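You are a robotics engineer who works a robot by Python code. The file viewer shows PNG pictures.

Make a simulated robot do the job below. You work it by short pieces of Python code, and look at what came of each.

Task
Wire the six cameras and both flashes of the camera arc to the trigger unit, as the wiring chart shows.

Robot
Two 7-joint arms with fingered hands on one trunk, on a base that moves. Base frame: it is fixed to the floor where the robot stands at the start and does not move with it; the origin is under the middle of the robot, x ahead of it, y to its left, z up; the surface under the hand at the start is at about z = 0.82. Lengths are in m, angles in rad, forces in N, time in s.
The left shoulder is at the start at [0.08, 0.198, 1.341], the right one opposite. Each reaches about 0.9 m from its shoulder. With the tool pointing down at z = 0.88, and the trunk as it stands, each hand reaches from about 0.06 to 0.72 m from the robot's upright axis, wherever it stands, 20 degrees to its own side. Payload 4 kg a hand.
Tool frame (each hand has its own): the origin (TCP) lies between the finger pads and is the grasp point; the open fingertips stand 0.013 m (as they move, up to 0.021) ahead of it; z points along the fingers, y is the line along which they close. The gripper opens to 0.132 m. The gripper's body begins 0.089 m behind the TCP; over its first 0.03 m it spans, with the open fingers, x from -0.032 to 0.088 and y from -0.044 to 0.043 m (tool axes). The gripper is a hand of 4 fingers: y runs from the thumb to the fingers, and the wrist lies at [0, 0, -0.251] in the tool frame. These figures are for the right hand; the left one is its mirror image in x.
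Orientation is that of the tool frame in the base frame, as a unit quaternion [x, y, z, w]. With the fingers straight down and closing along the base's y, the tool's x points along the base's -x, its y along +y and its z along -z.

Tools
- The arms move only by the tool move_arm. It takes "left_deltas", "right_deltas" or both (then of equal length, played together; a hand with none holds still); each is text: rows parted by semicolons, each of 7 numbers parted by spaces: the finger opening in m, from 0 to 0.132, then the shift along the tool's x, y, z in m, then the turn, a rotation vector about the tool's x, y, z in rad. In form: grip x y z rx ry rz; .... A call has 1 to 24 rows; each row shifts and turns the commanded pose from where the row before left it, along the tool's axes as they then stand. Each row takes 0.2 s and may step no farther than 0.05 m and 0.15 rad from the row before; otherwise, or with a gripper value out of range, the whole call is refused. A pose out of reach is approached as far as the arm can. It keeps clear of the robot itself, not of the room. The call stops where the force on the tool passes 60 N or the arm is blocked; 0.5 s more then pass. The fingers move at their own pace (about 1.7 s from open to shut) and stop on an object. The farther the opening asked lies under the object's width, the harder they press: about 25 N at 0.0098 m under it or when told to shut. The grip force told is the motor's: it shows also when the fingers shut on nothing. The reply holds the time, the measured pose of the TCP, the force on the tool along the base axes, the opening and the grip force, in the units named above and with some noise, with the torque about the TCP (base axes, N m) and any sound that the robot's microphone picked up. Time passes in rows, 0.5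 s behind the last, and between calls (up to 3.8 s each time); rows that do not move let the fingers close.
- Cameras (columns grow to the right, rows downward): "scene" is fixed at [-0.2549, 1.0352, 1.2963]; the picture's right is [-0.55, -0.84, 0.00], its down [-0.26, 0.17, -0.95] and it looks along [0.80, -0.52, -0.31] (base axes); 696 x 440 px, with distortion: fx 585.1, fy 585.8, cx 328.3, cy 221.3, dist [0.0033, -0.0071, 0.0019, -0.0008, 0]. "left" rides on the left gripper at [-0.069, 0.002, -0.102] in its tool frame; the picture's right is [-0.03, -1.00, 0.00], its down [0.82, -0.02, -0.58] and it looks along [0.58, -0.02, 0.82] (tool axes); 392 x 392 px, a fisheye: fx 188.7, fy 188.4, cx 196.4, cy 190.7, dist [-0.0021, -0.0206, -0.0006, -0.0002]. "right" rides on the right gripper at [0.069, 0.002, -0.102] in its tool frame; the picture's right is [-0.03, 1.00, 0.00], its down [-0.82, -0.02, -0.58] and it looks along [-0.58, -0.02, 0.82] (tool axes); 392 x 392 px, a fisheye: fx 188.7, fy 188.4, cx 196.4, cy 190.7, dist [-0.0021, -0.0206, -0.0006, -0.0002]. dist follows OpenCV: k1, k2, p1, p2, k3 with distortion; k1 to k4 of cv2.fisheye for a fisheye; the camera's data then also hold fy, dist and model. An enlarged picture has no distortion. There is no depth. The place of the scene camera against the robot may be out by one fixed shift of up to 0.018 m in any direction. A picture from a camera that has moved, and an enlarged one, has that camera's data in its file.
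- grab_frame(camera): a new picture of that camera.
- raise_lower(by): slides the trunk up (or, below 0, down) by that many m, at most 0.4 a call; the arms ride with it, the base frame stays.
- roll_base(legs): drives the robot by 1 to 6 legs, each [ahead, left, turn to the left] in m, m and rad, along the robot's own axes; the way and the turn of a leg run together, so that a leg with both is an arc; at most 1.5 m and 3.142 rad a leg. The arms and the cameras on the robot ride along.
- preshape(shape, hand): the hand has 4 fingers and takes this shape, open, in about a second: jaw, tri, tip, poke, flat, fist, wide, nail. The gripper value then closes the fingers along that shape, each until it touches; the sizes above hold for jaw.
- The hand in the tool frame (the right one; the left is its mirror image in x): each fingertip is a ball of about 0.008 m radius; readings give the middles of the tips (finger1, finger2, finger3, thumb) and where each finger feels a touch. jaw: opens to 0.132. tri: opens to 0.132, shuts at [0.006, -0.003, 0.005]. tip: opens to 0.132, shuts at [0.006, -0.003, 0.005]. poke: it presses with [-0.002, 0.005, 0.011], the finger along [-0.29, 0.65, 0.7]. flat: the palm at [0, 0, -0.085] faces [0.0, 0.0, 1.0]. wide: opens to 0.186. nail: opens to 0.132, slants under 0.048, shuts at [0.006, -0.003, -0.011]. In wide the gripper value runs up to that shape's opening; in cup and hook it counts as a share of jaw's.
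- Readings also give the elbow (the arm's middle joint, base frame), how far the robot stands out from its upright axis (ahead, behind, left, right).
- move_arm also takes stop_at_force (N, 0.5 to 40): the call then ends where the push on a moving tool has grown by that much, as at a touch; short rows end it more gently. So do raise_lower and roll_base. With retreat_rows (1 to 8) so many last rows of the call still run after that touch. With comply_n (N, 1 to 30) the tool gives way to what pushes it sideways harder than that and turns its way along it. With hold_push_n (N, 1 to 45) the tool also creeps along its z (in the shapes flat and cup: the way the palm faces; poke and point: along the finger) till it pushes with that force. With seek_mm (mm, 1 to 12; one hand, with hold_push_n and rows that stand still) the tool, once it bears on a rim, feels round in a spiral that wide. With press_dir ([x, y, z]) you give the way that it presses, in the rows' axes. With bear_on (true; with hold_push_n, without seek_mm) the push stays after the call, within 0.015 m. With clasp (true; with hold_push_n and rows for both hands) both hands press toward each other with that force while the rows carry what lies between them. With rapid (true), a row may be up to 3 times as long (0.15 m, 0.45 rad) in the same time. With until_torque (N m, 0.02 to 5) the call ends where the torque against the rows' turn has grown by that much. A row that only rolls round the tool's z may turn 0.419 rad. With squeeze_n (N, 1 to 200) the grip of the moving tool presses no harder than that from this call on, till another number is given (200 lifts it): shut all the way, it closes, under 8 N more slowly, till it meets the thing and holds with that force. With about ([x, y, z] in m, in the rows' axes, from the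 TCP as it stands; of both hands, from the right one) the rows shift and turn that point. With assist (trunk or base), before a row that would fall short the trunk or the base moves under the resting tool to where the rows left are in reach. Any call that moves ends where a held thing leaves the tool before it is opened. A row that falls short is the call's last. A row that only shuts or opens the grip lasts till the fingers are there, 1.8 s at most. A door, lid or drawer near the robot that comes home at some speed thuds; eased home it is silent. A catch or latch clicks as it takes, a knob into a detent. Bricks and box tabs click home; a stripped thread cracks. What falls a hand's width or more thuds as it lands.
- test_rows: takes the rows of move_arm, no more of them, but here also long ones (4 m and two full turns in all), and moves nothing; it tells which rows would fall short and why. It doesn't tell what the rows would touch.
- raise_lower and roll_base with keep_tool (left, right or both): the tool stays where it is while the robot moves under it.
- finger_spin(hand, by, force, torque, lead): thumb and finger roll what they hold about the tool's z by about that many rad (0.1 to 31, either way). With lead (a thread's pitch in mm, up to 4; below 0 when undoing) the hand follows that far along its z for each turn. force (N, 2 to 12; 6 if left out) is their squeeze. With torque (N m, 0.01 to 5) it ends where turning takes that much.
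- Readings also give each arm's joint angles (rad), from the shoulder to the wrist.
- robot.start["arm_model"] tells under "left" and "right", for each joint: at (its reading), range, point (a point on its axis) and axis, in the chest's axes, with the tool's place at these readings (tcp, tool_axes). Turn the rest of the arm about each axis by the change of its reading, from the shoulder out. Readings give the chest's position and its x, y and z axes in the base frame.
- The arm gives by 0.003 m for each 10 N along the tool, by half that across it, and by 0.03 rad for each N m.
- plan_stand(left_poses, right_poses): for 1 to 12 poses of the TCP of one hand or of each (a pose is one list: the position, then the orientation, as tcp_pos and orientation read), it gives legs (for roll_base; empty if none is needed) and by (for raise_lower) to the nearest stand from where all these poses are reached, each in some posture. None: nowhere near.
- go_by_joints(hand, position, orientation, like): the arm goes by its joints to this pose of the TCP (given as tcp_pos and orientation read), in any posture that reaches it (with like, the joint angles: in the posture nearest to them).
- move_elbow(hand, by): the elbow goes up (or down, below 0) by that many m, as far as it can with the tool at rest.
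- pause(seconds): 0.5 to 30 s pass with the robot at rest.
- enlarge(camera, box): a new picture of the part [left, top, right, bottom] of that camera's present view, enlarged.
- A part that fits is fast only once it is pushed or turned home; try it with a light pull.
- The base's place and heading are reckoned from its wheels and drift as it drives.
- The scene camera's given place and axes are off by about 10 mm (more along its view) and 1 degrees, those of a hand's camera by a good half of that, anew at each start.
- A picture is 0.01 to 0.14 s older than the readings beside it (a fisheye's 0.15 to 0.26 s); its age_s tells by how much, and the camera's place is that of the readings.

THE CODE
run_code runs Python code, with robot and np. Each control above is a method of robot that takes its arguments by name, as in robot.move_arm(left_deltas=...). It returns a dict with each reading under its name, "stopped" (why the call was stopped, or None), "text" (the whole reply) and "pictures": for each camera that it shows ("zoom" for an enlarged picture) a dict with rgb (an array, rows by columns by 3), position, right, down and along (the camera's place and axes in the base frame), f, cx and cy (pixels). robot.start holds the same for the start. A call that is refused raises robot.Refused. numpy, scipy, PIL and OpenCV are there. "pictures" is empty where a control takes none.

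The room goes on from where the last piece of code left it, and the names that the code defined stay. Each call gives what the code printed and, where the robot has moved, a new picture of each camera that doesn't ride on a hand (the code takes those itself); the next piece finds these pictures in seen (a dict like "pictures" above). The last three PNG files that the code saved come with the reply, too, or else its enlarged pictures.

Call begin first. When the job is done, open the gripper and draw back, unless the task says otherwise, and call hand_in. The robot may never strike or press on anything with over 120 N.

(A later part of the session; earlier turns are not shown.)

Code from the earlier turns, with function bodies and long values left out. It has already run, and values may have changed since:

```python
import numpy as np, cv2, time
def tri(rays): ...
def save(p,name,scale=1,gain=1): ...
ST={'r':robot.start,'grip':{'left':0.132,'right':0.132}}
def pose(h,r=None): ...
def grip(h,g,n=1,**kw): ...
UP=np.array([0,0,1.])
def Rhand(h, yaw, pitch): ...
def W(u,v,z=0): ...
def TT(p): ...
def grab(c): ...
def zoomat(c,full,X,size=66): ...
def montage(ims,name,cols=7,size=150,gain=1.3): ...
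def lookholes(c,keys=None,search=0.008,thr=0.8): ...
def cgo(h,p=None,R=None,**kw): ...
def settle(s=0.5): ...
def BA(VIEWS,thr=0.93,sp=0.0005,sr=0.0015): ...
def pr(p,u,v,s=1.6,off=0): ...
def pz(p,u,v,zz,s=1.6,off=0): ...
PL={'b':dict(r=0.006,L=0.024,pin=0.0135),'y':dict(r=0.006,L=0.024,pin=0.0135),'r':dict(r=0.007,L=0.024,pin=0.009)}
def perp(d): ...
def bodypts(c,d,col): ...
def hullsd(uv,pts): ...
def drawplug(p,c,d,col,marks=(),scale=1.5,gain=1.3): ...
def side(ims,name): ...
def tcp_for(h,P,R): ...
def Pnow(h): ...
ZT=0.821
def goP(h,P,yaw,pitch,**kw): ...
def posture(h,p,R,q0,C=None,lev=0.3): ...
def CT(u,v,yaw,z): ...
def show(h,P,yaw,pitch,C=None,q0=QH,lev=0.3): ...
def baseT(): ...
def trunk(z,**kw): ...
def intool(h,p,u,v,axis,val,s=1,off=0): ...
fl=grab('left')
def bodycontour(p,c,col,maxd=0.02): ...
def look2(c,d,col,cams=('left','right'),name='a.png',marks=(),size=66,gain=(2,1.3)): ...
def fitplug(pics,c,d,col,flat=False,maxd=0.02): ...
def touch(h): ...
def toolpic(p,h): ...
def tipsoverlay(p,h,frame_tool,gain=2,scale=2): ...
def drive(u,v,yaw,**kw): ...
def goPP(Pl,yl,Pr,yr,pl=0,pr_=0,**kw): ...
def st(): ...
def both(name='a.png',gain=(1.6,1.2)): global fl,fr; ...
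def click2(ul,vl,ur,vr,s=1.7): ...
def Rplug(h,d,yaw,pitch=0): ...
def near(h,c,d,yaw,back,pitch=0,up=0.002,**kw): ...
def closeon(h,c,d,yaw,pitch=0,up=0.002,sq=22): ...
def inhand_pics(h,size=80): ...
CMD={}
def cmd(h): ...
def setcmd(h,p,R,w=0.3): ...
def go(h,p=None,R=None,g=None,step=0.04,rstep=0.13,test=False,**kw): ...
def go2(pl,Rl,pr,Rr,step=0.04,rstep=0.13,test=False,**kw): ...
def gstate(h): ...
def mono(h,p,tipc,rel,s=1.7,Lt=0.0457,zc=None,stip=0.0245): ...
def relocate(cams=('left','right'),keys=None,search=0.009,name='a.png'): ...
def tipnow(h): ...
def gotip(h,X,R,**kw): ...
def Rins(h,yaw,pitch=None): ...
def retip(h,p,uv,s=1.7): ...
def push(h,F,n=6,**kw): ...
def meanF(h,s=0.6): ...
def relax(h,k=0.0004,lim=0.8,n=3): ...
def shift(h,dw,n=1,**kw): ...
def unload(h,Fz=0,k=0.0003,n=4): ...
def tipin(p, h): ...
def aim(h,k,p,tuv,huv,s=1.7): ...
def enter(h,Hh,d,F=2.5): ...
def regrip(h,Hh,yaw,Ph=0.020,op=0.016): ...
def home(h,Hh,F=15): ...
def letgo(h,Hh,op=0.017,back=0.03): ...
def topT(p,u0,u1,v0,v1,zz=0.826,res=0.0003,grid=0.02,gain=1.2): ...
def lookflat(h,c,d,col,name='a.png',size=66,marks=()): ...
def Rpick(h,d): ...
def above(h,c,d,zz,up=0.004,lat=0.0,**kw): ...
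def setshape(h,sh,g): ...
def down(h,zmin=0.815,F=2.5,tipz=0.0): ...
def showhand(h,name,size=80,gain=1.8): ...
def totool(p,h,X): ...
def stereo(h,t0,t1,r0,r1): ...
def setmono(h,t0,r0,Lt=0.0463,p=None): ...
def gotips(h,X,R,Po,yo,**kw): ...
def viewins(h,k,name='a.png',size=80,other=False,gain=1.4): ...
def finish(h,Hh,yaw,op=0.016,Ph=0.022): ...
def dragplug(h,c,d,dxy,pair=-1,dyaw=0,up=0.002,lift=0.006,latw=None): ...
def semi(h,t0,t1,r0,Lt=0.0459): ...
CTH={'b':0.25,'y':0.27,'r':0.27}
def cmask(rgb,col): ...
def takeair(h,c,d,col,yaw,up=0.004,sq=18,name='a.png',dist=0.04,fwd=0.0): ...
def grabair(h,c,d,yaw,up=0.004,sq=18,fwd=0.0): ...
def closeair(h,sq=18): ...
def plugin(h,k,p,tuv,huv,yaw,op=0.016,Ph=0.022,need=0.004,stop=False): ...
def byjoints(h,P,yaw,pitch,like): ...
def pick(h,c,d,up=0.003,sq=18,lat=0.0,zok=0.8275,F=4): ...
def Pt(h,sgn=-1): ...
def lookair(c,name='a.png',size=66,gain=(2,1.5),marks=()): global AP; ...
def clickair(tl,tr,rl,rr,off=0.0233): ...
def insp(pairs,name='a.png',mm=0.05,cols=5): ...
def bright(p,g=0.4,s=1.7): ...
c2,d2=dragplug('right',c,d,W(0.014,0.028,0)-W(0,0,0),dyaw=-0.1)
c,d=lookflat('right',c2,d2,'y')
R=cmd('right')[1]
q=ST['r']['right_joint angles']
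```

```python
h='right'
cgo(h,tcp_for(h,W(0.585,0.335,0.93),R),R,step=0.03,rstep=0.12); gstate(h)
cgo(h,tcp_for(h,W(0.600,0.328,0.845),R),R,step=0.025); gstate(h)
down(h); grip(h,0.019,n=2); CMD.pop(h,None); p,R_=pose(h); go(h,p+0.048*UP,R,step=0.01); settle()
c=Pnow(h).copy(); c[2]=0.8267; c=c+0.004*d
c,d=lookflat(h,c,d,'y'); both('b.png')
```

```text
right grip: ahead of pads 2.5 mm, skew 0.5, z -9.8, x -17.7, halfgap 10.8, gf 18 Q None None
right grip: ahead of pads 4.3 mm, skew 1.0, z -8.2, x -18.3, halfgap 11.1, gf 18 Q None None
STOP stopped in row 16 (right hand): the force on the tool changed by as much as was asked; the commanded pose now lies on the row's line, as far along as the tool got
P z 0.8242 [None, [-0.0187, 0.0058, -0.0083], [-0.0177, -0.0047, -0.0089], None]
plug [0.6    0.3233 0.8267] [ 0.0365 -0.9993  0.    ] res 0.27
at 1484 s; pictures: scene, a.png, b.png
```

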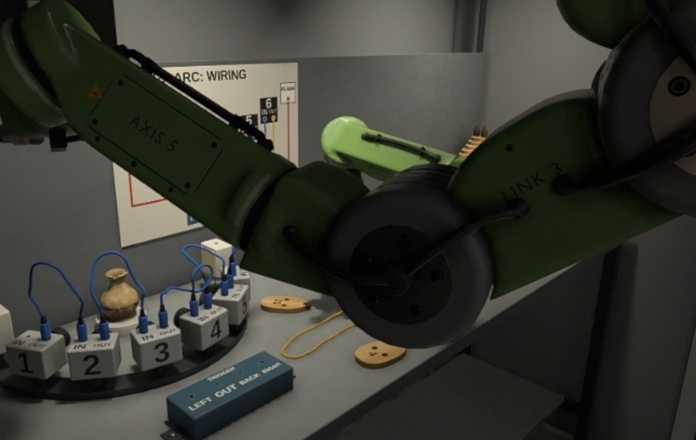

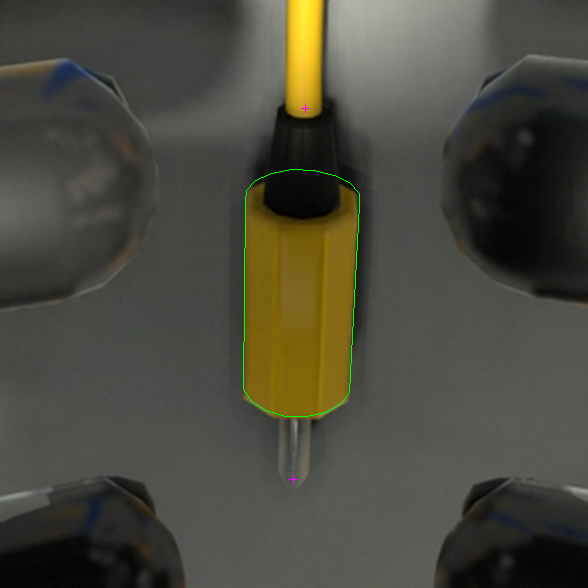

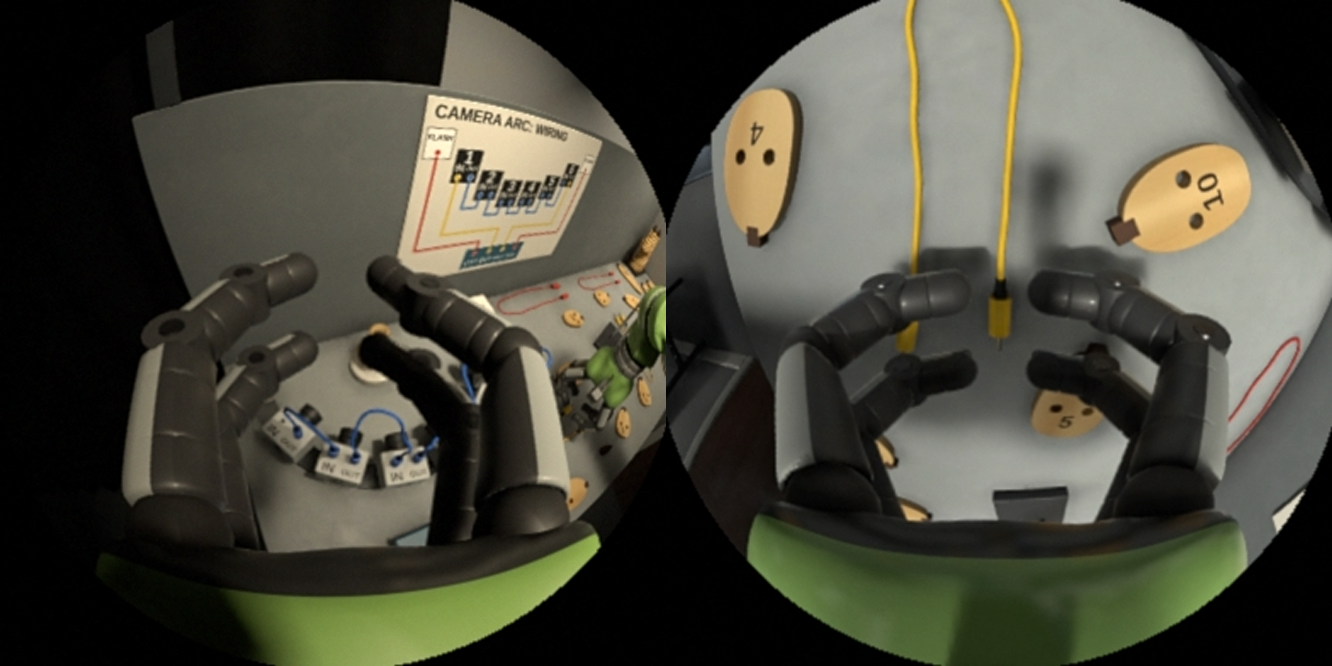

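```python
def ahead(h,n=5,dt=0.5):
    A=[]
    for i in range(n):
        settle(dt); r=ST['r']; T=r.get(h+'_touch'); tips=np.array(r[h+'_fingertips'])
        if not T or T[1] is None or T[2] is None: return None
        A.append(np.mean([T[1][2],T[2][2]])-tips[1:3,2].mean())
    print(h,'ahead',np.round(np.array(A)*1000,1),'mean %.2f'%(np.mean(A)*1000),'halfgap %.1f'%((tips[1,1]-tips[2,1])*500),'w',r[h+'_gripper_width']); return np.mean(A)
def pick1(h,c,d,up=0.0035,sq=16,F=5,zok=0.8275):
    above(h,c,d,0.856,up=up,step=0.012); down(h)
    if Pnow(h)[2]>zok:
        p,R=pose(h); go(h,p+0.03*UP,R,step=0.01); raise RuntimeError('landed on something')
    grip(h,ST['grip'][h],n=4,hold_push_n=F)
    grip(h,0.0,n=3,squeeze_n=6,hold_push_n=F)
    grip(h,0.0,n=3,squeeze_n=18,hold_push_n=F); CMD.pop(h,None)
    p,R=pose(h); go(h,p+0.012*UP,R,step=0.004)
    if sq!=18: grip(h,0.0,n=1,squeeze_n=sq)
    return ahead(h)
def putback(h,d,col,op=0.019):
    R=Rpick(h,d); down(h); grip(h,op,n=2); CMD.pop(h,None); p,R_=pose(h); go(h,p+0.048*UP,R,step=0.01); settle()
    c=Pnow(h).copy(); c[2]=ZT+PL[col]['r']; c=c+0.004*d
    return lookflat(h,c,d,col)
def picktry(h,c,d,col,n=3,lim=0.0003,op=0.019,**kw):
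    for i in range(n):
        a=pick1(h,c,d,**kw)
        if a is not None and a<lim: return True,c,d
        c,d=putback(h,d,col,op)
    return False,c,d
ok,c,d=picktry('right',c,d,'y'); print(ok)
if ok: showhand('right','a.png')
```

```text
STOP stopped in row 16 (right hand): the force on the tool changed by as much as was asked; the commanded pose now lies on the row's line, as far along as the tool got
P z 0.8244 [None, None, [-0.0175, -0.0157, -0.0033], None]
right ahead [0.4 0.6 0.3 1.3 1.4] mean 0.78 halfgap 10.2 w 0.0002
STOP stopped in row 9 (right hand): the force on the tool changed by as much as was asked; the commanded pose now lies on the row's line, as far along as the tool got
P z 0.8257 [None, [-0.0188, 0.0062, -0.0093], [-0.0177, -0.0049, -0.0111], [0.0184, -0.0065, -0.0033]]
plug [0.6001 0.3221 0.8267] [ 0.0631 -0.998   0.    ] res 0.24
STOP stopped in row 16 (right hand): the force on the tool changed by as much as was asked; the commanded pose now lies on the row's line, as far along as the tool got
P z 0.8261 None
right ahead [1.5 1.2 2.  1.6 1.4] mean 1.54 halfgap 10.7 w 0.0003
STOP stopped in row 8 (right hand): the force on the tool changed by as much as was asked; the commanded pose now lies on the row's line, as far along as the tool got
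P z 0.8270 [None, [-0.0187, 0.0053, -0.01], [-0.0177, -0.0066, -0.0093], None]
plug [0.6041 0.3216 0.8267] [-0.0246 -0.9997  0.    ] res 0.28
STOP stopped in row 16 (right hand): the force on the tool changed by as much as was asked; the commanded pose now lies on the row's line, as far along as the tool got
P z 0.8254 None
right ahead [-0.   0.3  0.6  0.6  0.7] mean 0.43 halfgap 11.2 w 0.0014
STOP stopped in row 9 (right hand): the force on the tool changed by as much as was asked; the commanded pose now lies on the row's line, as far along as the tool got
P z 0.8252 [None, [-0.0183, 0.0067, -0.012], [-0.0186, -0.0058, -0.0121], None]
plug [0.6053 0.3217 0.8267] [ 0.0128 -0.9999  0.    ] res 0.26
False
at 1541 s; pictures: scene, a.png
```

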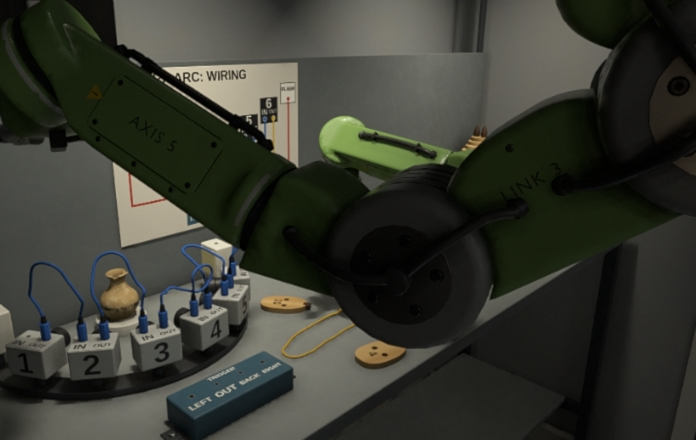

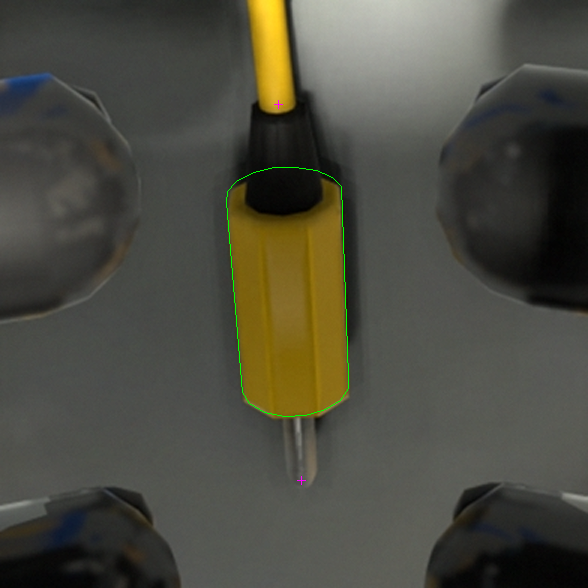

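```python
def pick1(h,c,d,up=0.0035,sq=16,F=10,zok=0.8275,tilt=0.04):
    R=Rhand(h,np.arctan2(-d[1],-d[0]),np.pi/2-tilt); P=c-up*d; P[2]=0.856; cgo(h,tcp_for(h,P,R),R,step=0.012); down(h)
    if Pnow(h)[2]>zok:
        p,R=pose(h); go(h,p+0.03*UP,R,step=0.01); raise RuntimeError('landed on something')
    grip(h,0.015,n=5,hold_push_n=F,squeeze_n=18); print('P z %.4f'%Pnow(h)[2],ST['r'].get(h+'_touch'),ST['r'][h+'_fingertips'][1:3])
    grip(h,0.0,n=3,squeeze_n=20,hold_push_n=F); print('P z %.4f'%Pnow(h)[2]); gstate(h); CMD.pop(h,None)
    p,R=pose(h); go(h,p+0.012*UP,R,step=0.004)
    grip(h,0.0,n=1,squeeze_n=sq)
    return ahead(h)
a=pick1('right',c,d); showhand('right','a.png')
```

```text
STOP stopped in row 17 (right hand): the force on the tool changed by as much as was asked; the commanded pose now lies on the row's line, as far along as the tool got
P z 0.8256 [None, [-0.0221, 0.0138, -0.0035], None, None]
P z 0.8242 [None, [-0.0198, 0.0134, -0.0035], [-0.0197, -0.0132, -0.0043], None] [[-0.0181, 0.0142, -0.0121], [-0.0186, -0.0142, -0.0119]]
P z 0.8232
right grip: ahead of pads 0.8 mm, skew -0.6, z -12.6, x -17.9, halfgap 10.9, gf 20 Q [0.0177, 0.0066, -0.0025] [0.0166, -0.0055, -0.0033]
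right ahead [-0.3 -0.7 -0.4 -0.6 -0.4] mean -0.48 halfgap 10.8 w 0.0004
at 1555 s; pictures: scene, a.png
```

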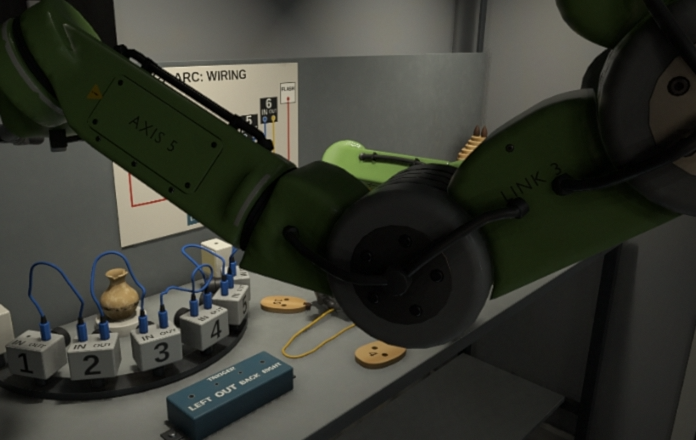

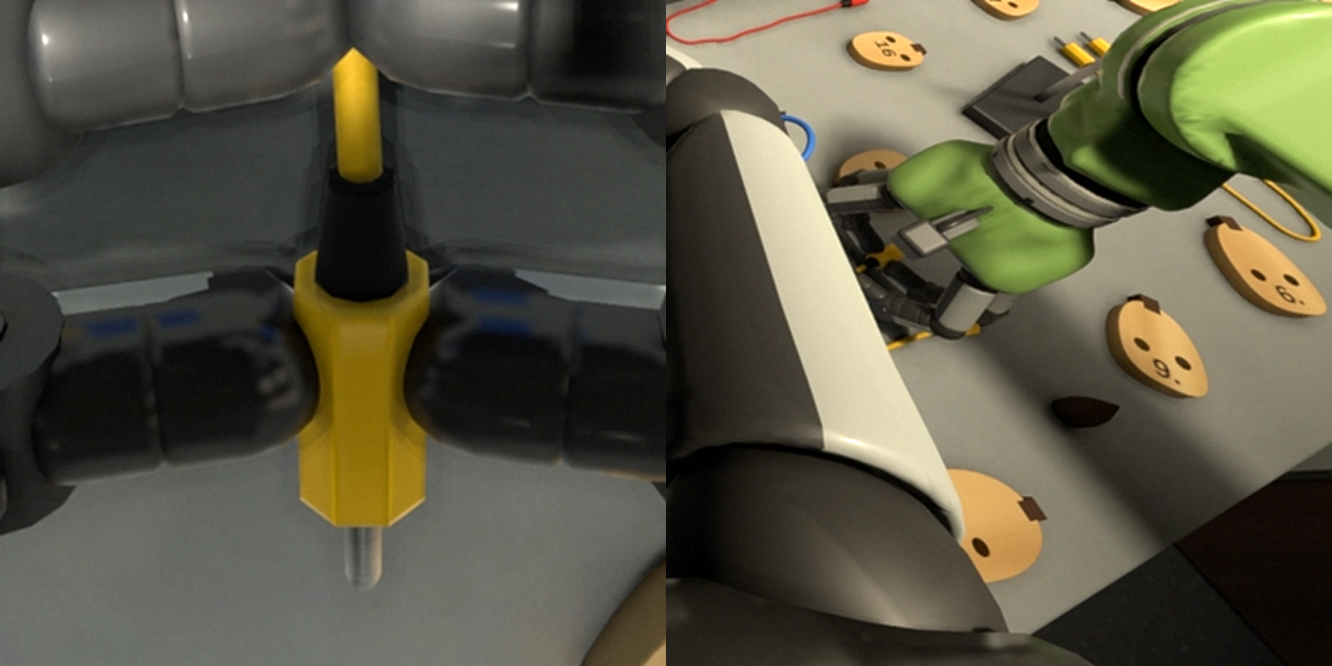

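```python
R=cmd('right')[1]
cgo('right',tcp_for('right',W(0.58,0.335,0.94),R),R,step=0.02); gstate('right')
goP('right',(0.565,0.335,1.04),1.2,1.3,step=0.02,rstep=0.08); a=ahead('right',3)
assert a is not None and a<0.0008
drive(-0.06,0.50,0.0,keep_tool='right'); CMD.clear(); gstate('right')
goP('right',(0.56,0.33,1.15),0.8,0.7,step=0.02,rstep=0.08); gstate('right')
goP('right',(0.55,0.31,1.27),0.6,0.15,step=0.012,rstep=0.06); gstate('right')
goP('right',(0.55,0.31,1.36),0.55,0.0,step=0.012,rstep=0.06); settle(1); ahead('right',3)
st(); both('a.png')
```

```text
right grip: ahead of pads -0.5 mm, skew -0.3, z -12.2, x -18.3, halfgap 10.8, gf 16 Q None None
right ahead [-0.3 -0.4  0.3] mean -0.17 halfgap 10.8 w 0.0003
base [-0.0627  0.5001  0.      1.3985]
right grip: ahead of pads -0.2 mm, skew -0.3, z -11.8, x -17.9, halfgap 10.8, gf 16 Q None None
right grip: ahead of pads -0.1 mm, skew 0.5, z -11.8, x -17.9, halfgap 10.8, gf 16 Q None None
right grip: ahead of pads -0.3 mm, skew 0.3, z -11.9, x -18.1, halfgap 10.8, gf 16 Q None None
right ahead [-0.6 -0.5 -0.5] mean -0.55 halfgap 10.8 w 0.0
left P [0.5588 0.7219 1.1705] yaw -0.36 pitch 0.30 q [0.333, -0.611, 1.367, 1.293, 1.122, -1.204, 1.178] F [0.8, 0.6, 0.0] w 0.0169 touch None
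right P [0.5509 0.3089 1.3605] yaw 0.55 pitch -0.00 q [0.356, -0.243, 1.234, 1.442, 1.424, -1.365, 1.36] F [0.9, -0.3, -0.2] w 0.0 touch [None, [-0.0182, 0.006, -0.0126], [-0.0176, -0.0062, -0.0118], None]
t 1574.8 base [-0.0627  0.5     0.      1.3944] []
at 1575 s; pictures: scene, a.png
```

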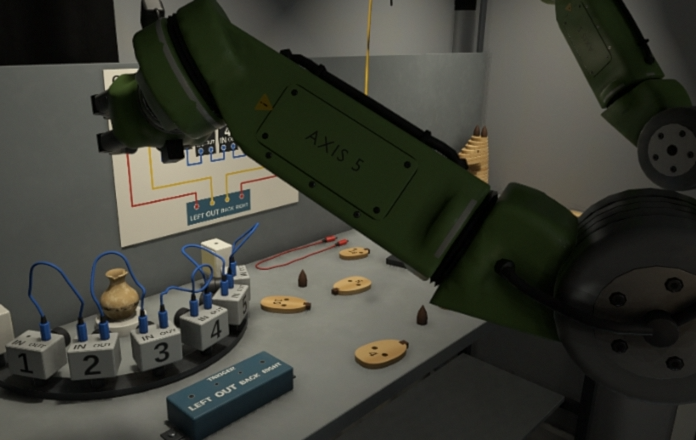

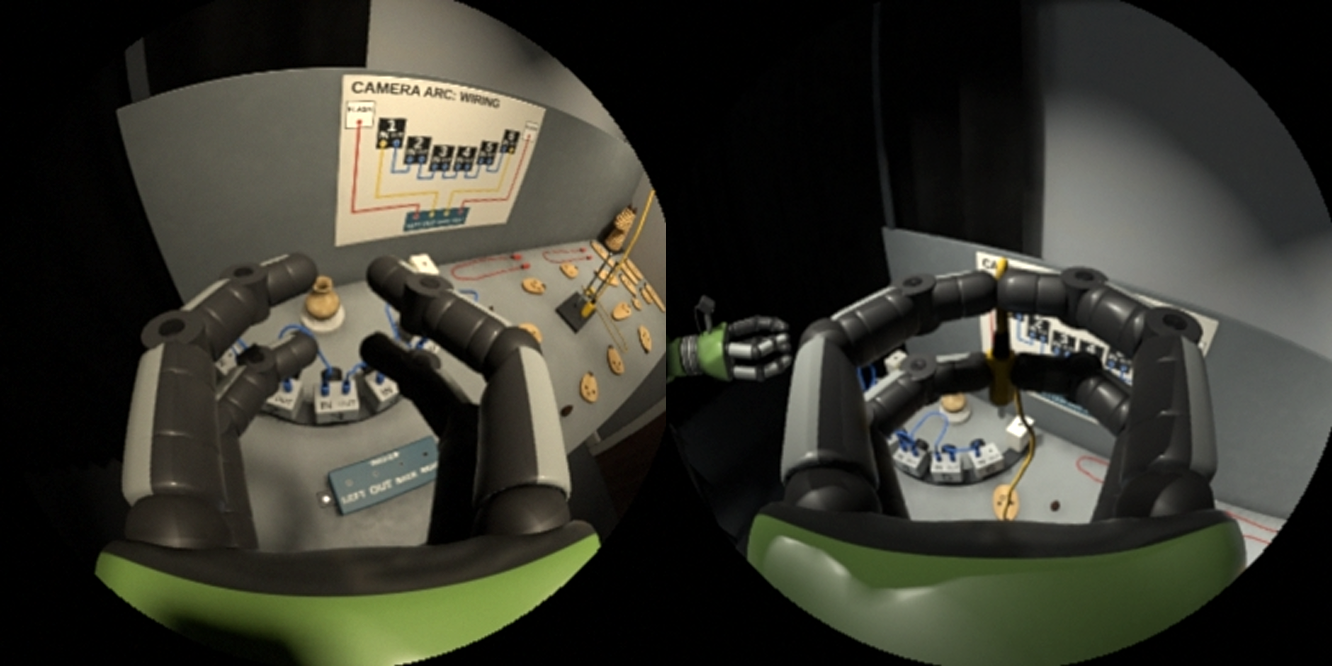

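```python
X,e=tri([pr(fl,588,308,1.7),(W(0.585,0.33,1.3),-UP)]); print(TT(X),e)
goP('right',(0.535,0.33,1.385),0.55,0.15,step=0.012,rstep=0.06)
drive(-0.10,0.95,0.0); CMD.clear(); gstate('right'); st()
grip('left',0.028)
goP('left',(0.48,0.87,1.06),-0.7,0,step=0.025); settle(5); both('a.png')
```

```text
[0.5816 0.3293 1.0354] [0.003501476186483939, 0.003501476186484083]
base [-0.1044  0.9413 -0.007   1.3935]
right grip: ahead of pads -0.5 mm, skew 0.8, z -12.2, x -18.2, halfgap 10.8, gf 16 Q None None
left P [0.5208 1.1633 1.1715] yaw -0.36 pitch 0.30 q [0.333, -0.611, 1.367, 1.295, 1.122, -1.204, 1.178] F [-0.5, 0.0, 0.2] w 0.0169 touch None
right P [0.4962 0.7717 1.3858] yaw 0.55 pitch 0.15 q [0.3, -0.216, 1.401, 1.388, 1.347, -1.602, 1.62] F [0.3, -1.0, 0.5] w 0.0 touch [None, [-0.0184, 0.0063, -0.0118], [-0.018, -0.0056, -0.0126], None]
t 1592.5 base [-0.1044  0.9413 -0.007   1.3935] []
at 1602 s; pictures: scene, a.png
```

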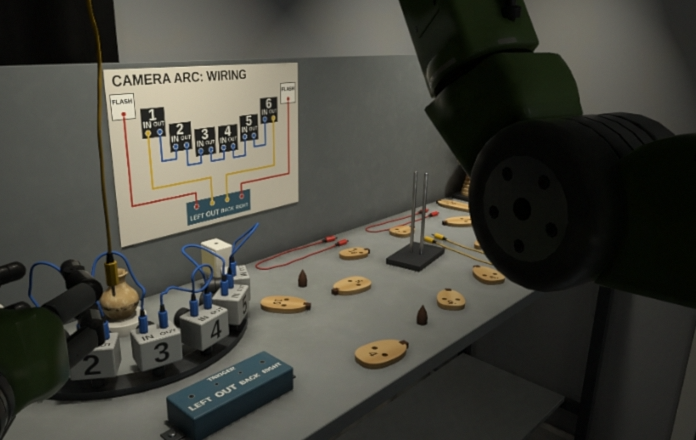

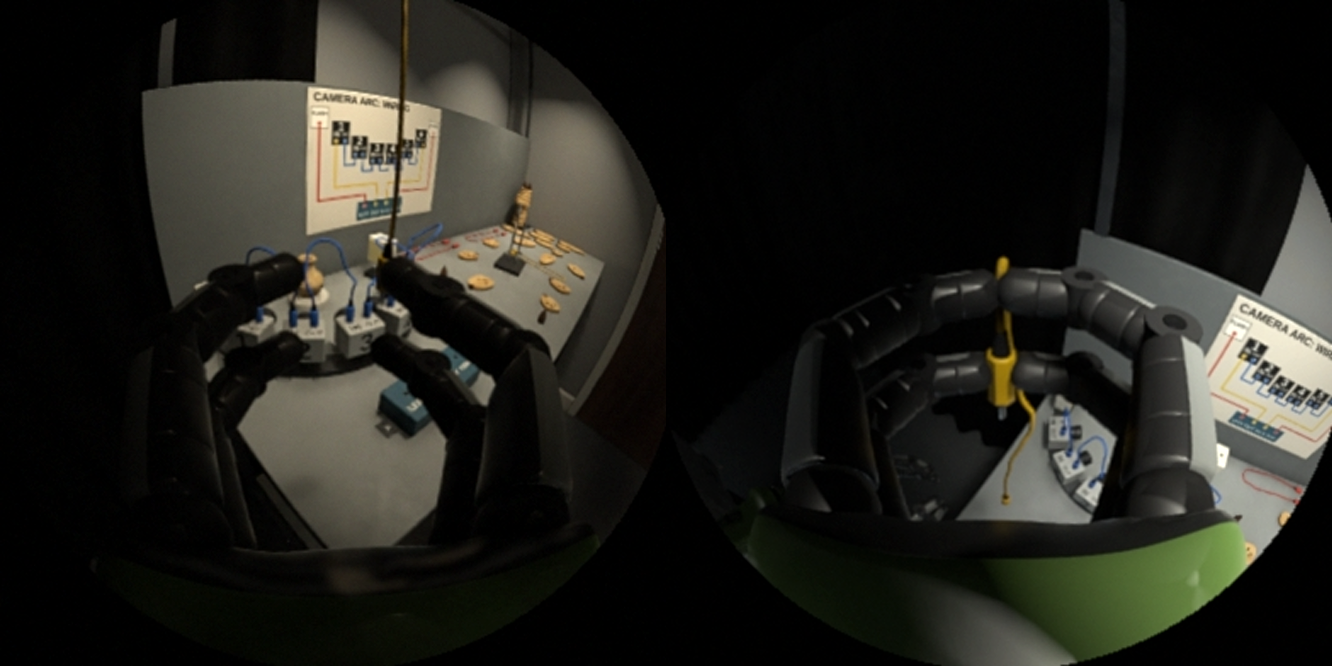

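```python
c=click2(386,272,1005,497)
near('left',c,-UP,-0.7,0.05,up=0.004,step=0.015); settle(6)
c1,d1=look2(c,-UP,'y',name='b.png'); settle(0.5); c2,d2=look2(c,-UP,'y',name='b.png')
lookair(c2,gain=(3,2))
```

```text
click [0.5239 0.7905 1.0597] [0.0015 0.0015]
plug [0.5222 0.7965 1.0706] [ 0.1823 -0.2362 -0.9544] res 0.72 (2, 5.07)
plug [0.5301 0.7912 1.0562] [ 0.1651 -0.1286 -0.9779] res 0.79 (2, 6.99)
at 1610 s; pictures: scene, b.png, a.png
```

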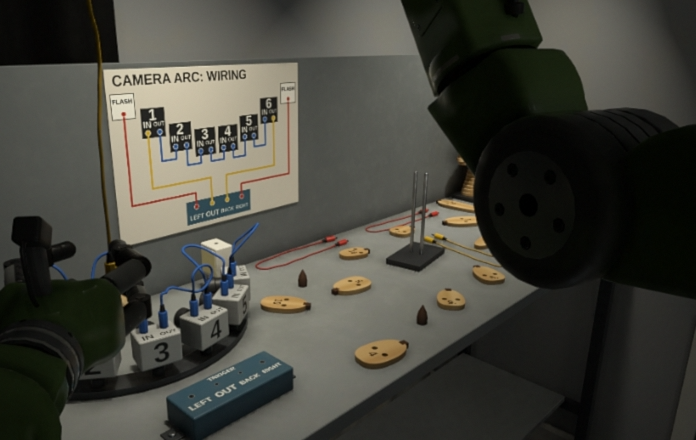

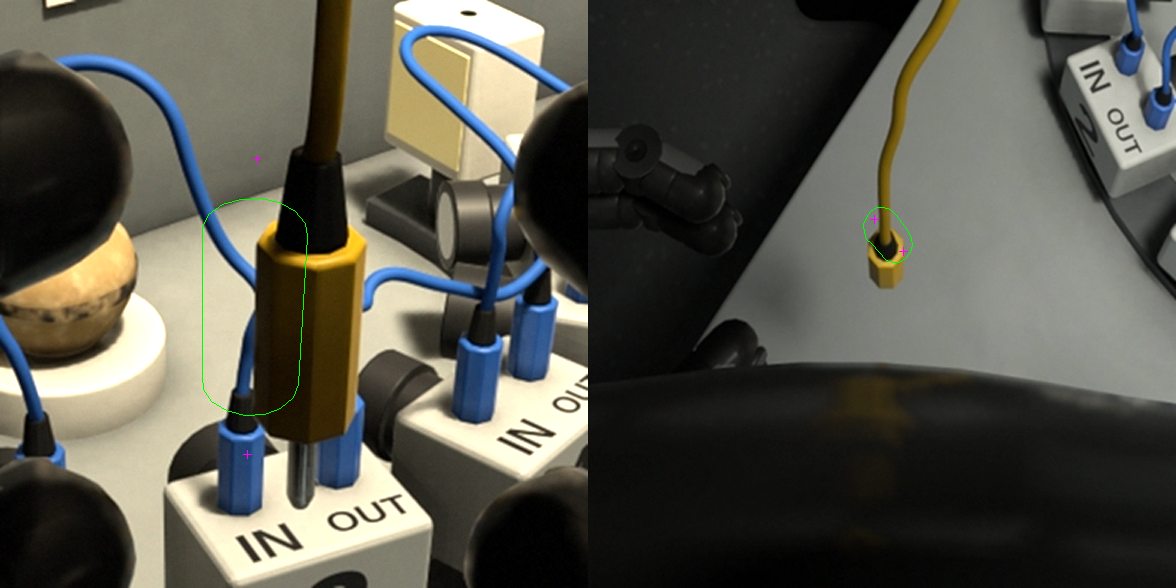

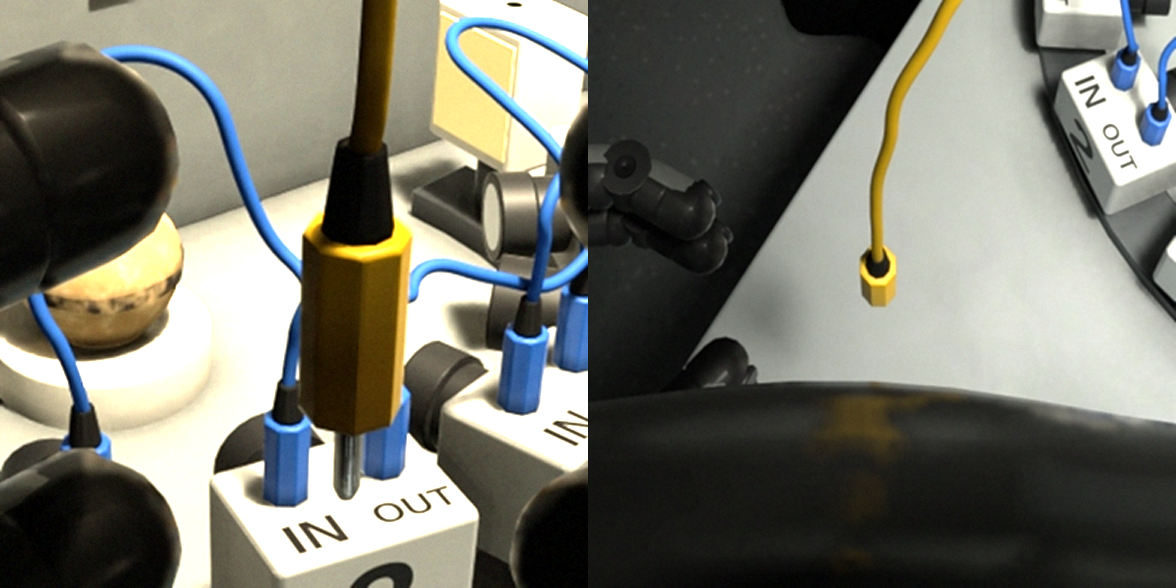

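```python
c,e=tri([pr(AP[0],355,324,1.5),pr(AP[1],878,279,1.5,588)]); print(TT(c),e)
def bodyc(h,c,col):
    z=zoomat(h,grab(h),c,66); o=fitplug([z],c,-UP,col); return z,o
for i in range(6):
    z,o=bodyc('left',c,'y'); print(TT(o[0]),TT(o[1]),round(o[2],2)); settle(0.5)
save(drawplug(z,o[0],o[1],'y',gain=2),'a.png')
```

```text
[0.5233 0.7881 1.0551] [0.00014987847058812691, 0.00014987847058829827]
[0.5253 0.7863 1.0596] [ 0.1414 -0.2636 -0.9542] 0.92
[0.5236 0.7883 1.0553] [ 0.2346 -0.2381 -0.9425] 0.83
[0.5259 0.7858 1.0609] [ 0.1644 -0.3232 -0.932 ] 1.04
[0.5264 0.7858 1.0617] [ 0.2134 -0.3325 -0.9187] 0.84
[0.5259 0.7862 1.0605] [ 0.1959 -0.2952 -0.9351] 0.74
[0.5256 0.7871 1.059 ] [-0.3783  0.418  -0.826 ] 0.31
at 1613 s; pictures: scene, a.png
```

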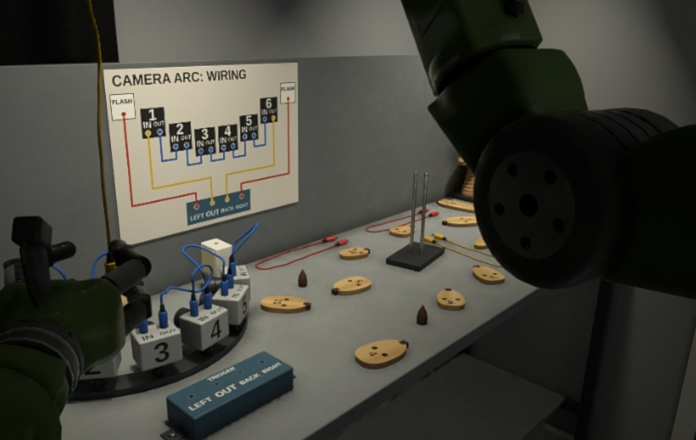

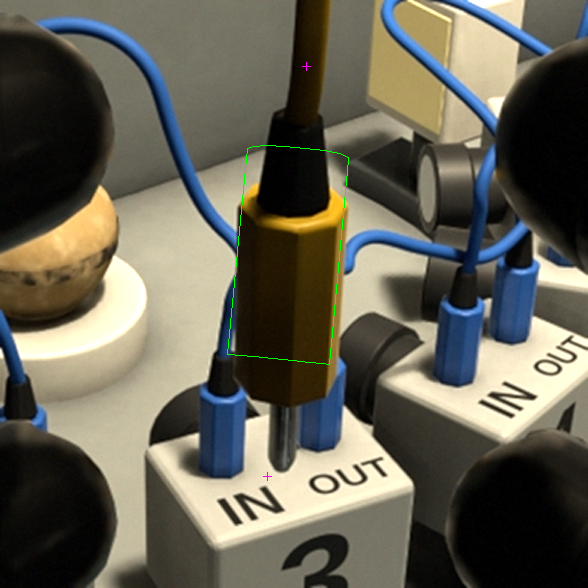

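```python
def cmask(rgb,col):
    a=cv2.GaussianBlur(rgb.astype(np.float32),(0,0),1.0); R,G,B=a[...,0],a[...,1],a[...,2]; s=R+G+B+8
    if col=='b': return ((B-R)/s>CTH['b'])
    if col=='y': return ((0.5*(R+G)-B)/s>CTH['y'])&(G>0.45*R)
    return ((R-0.5*(G+B))/s>CTH['r'])&(G<0.55*R)
h='left'; d=-UP
near(h,c,d,-0.7,0.015,up=0.004,step=0.01); R=near(h,c,d,-0.7,0.0005,up=0.004,step=0.005); settle(); print('err',R.T@(c-0.004*d-Pnow(h))*1000)
lookair(c,'b.png',gain=(3,2),size=50)
grip(h,0.0,n=3,squeeze_n=4); gstate(h); ahead(h,4)
showhand('left','a.png',gain=2.5)
```

```text
err [-1.5362 -0.4574  0.9872]
left grip: ahead of pads 7.9 mm, skew 0.2, z 11.9, x 14.9, halfgap 8.0, gf 4 Q None None
left ahead [7.8 8.3 8.1 7.6] mean 7.97 halfgap 8.0 w 0.0003
at 1621 s; pictures: scene, b.png, a.png
```

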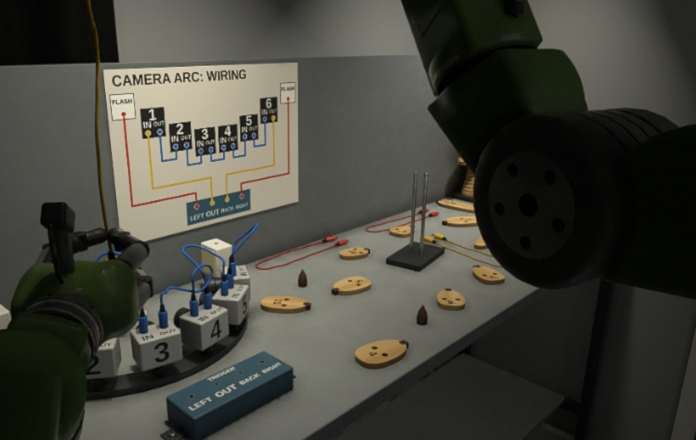

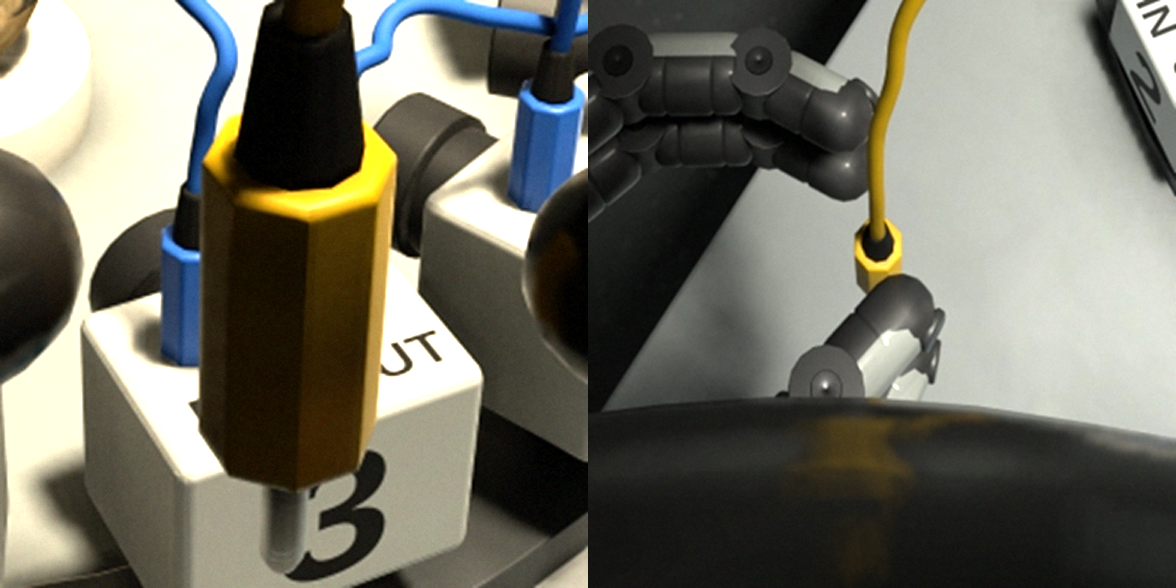

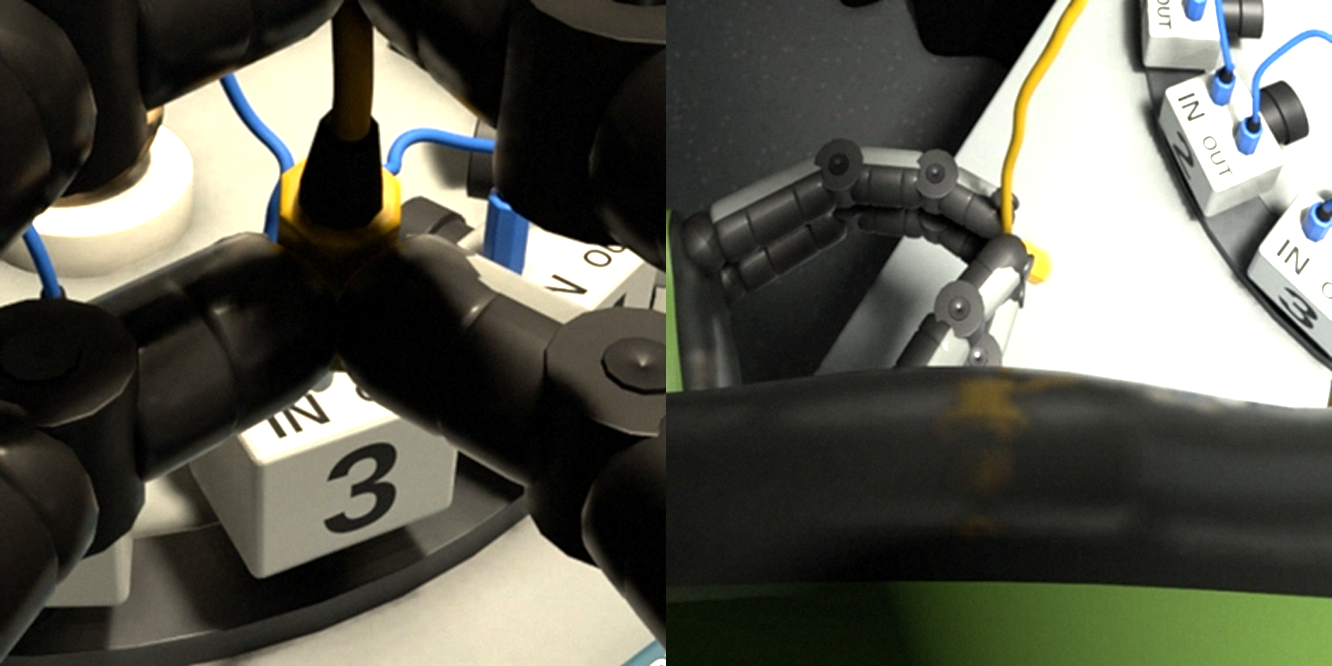

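```python
grip(h,0.028,n=2)
near(h,c,d,-0.7,0.03,up=0.004,step=0.01); near(h,c,d,-1.0,0.035,up=0.004,step=0.01); settle(8)
lookair(c,'a.png',gain=(3,2),marks=[c]); settle(0.6); AP0=AP; lookair(c,'b.png',gain=(3,2),marks=[c])
```

```text
at 1635 s; pictures: scene, a.png, b.png
```

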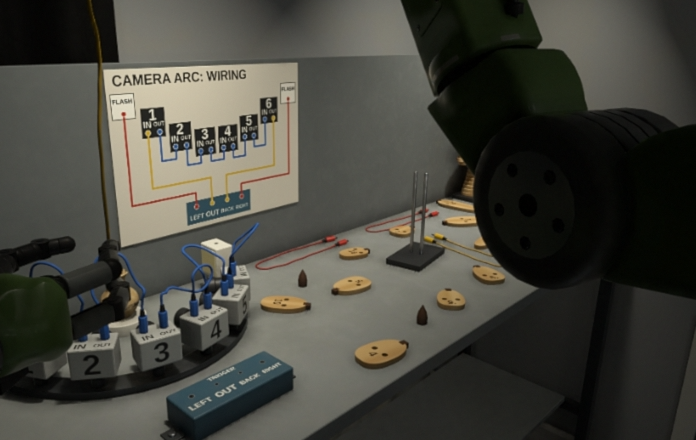

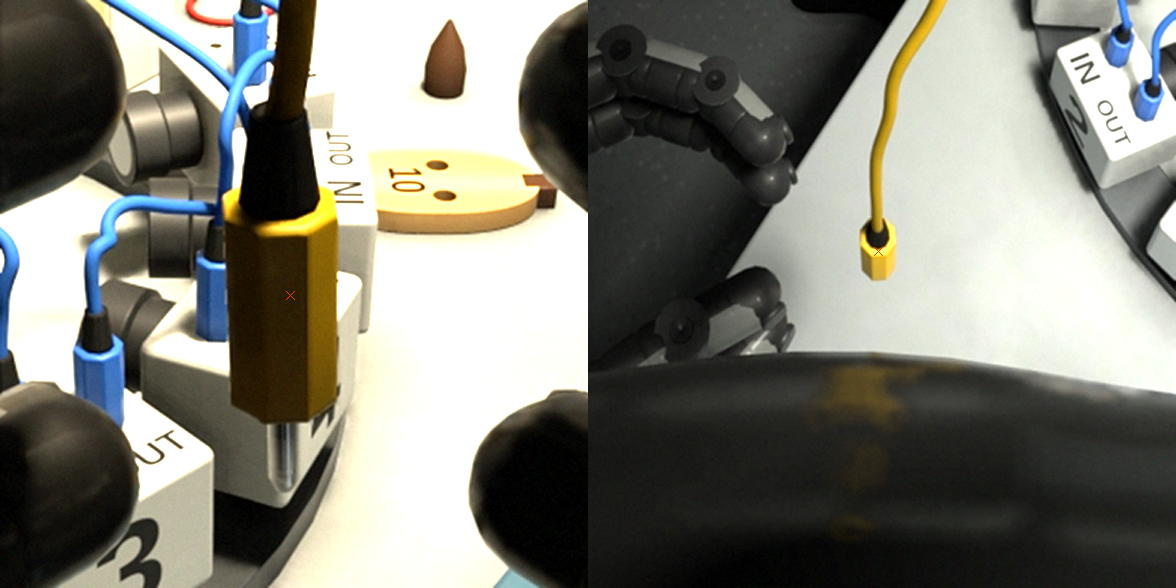

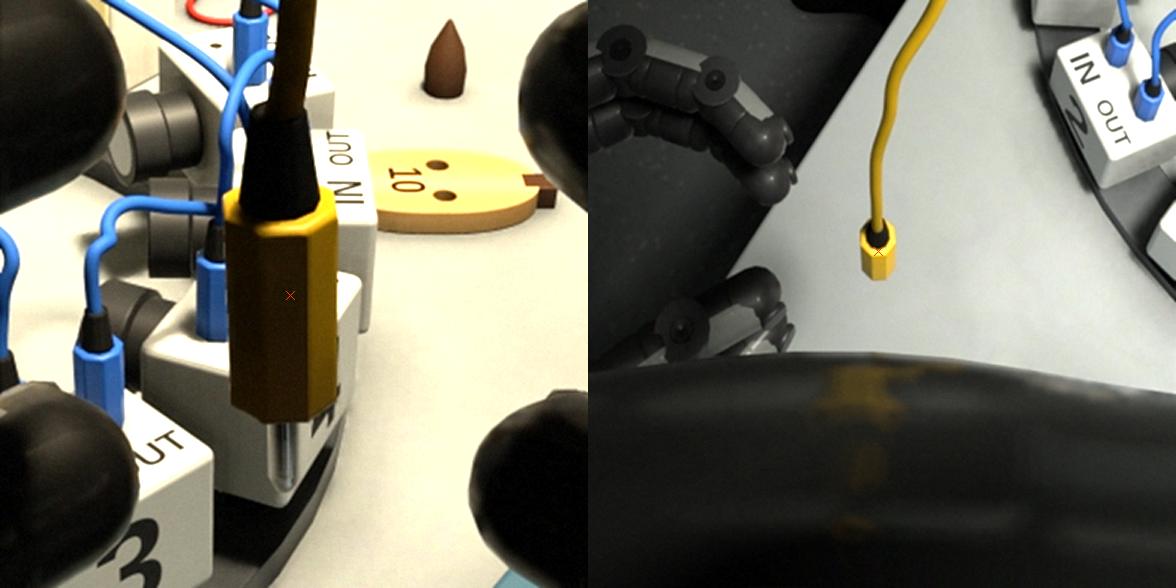

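```python
c,e=tri([pr(AP[0],282,302,1.5),pr(AP[1],878,251,1.5,588)]); print(TT(c),e)
near(h,c,d,-1.0,0.015,up=0.004,step=0.01); R=near(h,c,d,-1.0,-0.0012,up=0.004,step=0.005); settle(); print('err',R.T@(c-0.004*d-Pnow(h))*1000)
lookair(c,'b.png',gain=(3,2),size=50)
grip(h,0.0,n=3,squeeze_n=4); gstate(h); ahead(h,4)
showhand('left','a.png',gain=2.5)
```

```text
[0.5239 0.7883 1.0539] [0.0002137253691478654, 0.00021372536914788381]
err [ 0.3668  1.8935 -0.5213]
left grip: ahead of pads 0.4 mm, skew -0.8, z 5.1, x 18.2, halfgap 11.7, gf 4 Q None None
left ahead [0.1 0.4 0.1 0.4] mean 0.25 halfgap 11.7 w 0.0
at 1643 s; pictures: scene, b.png, a.png
```

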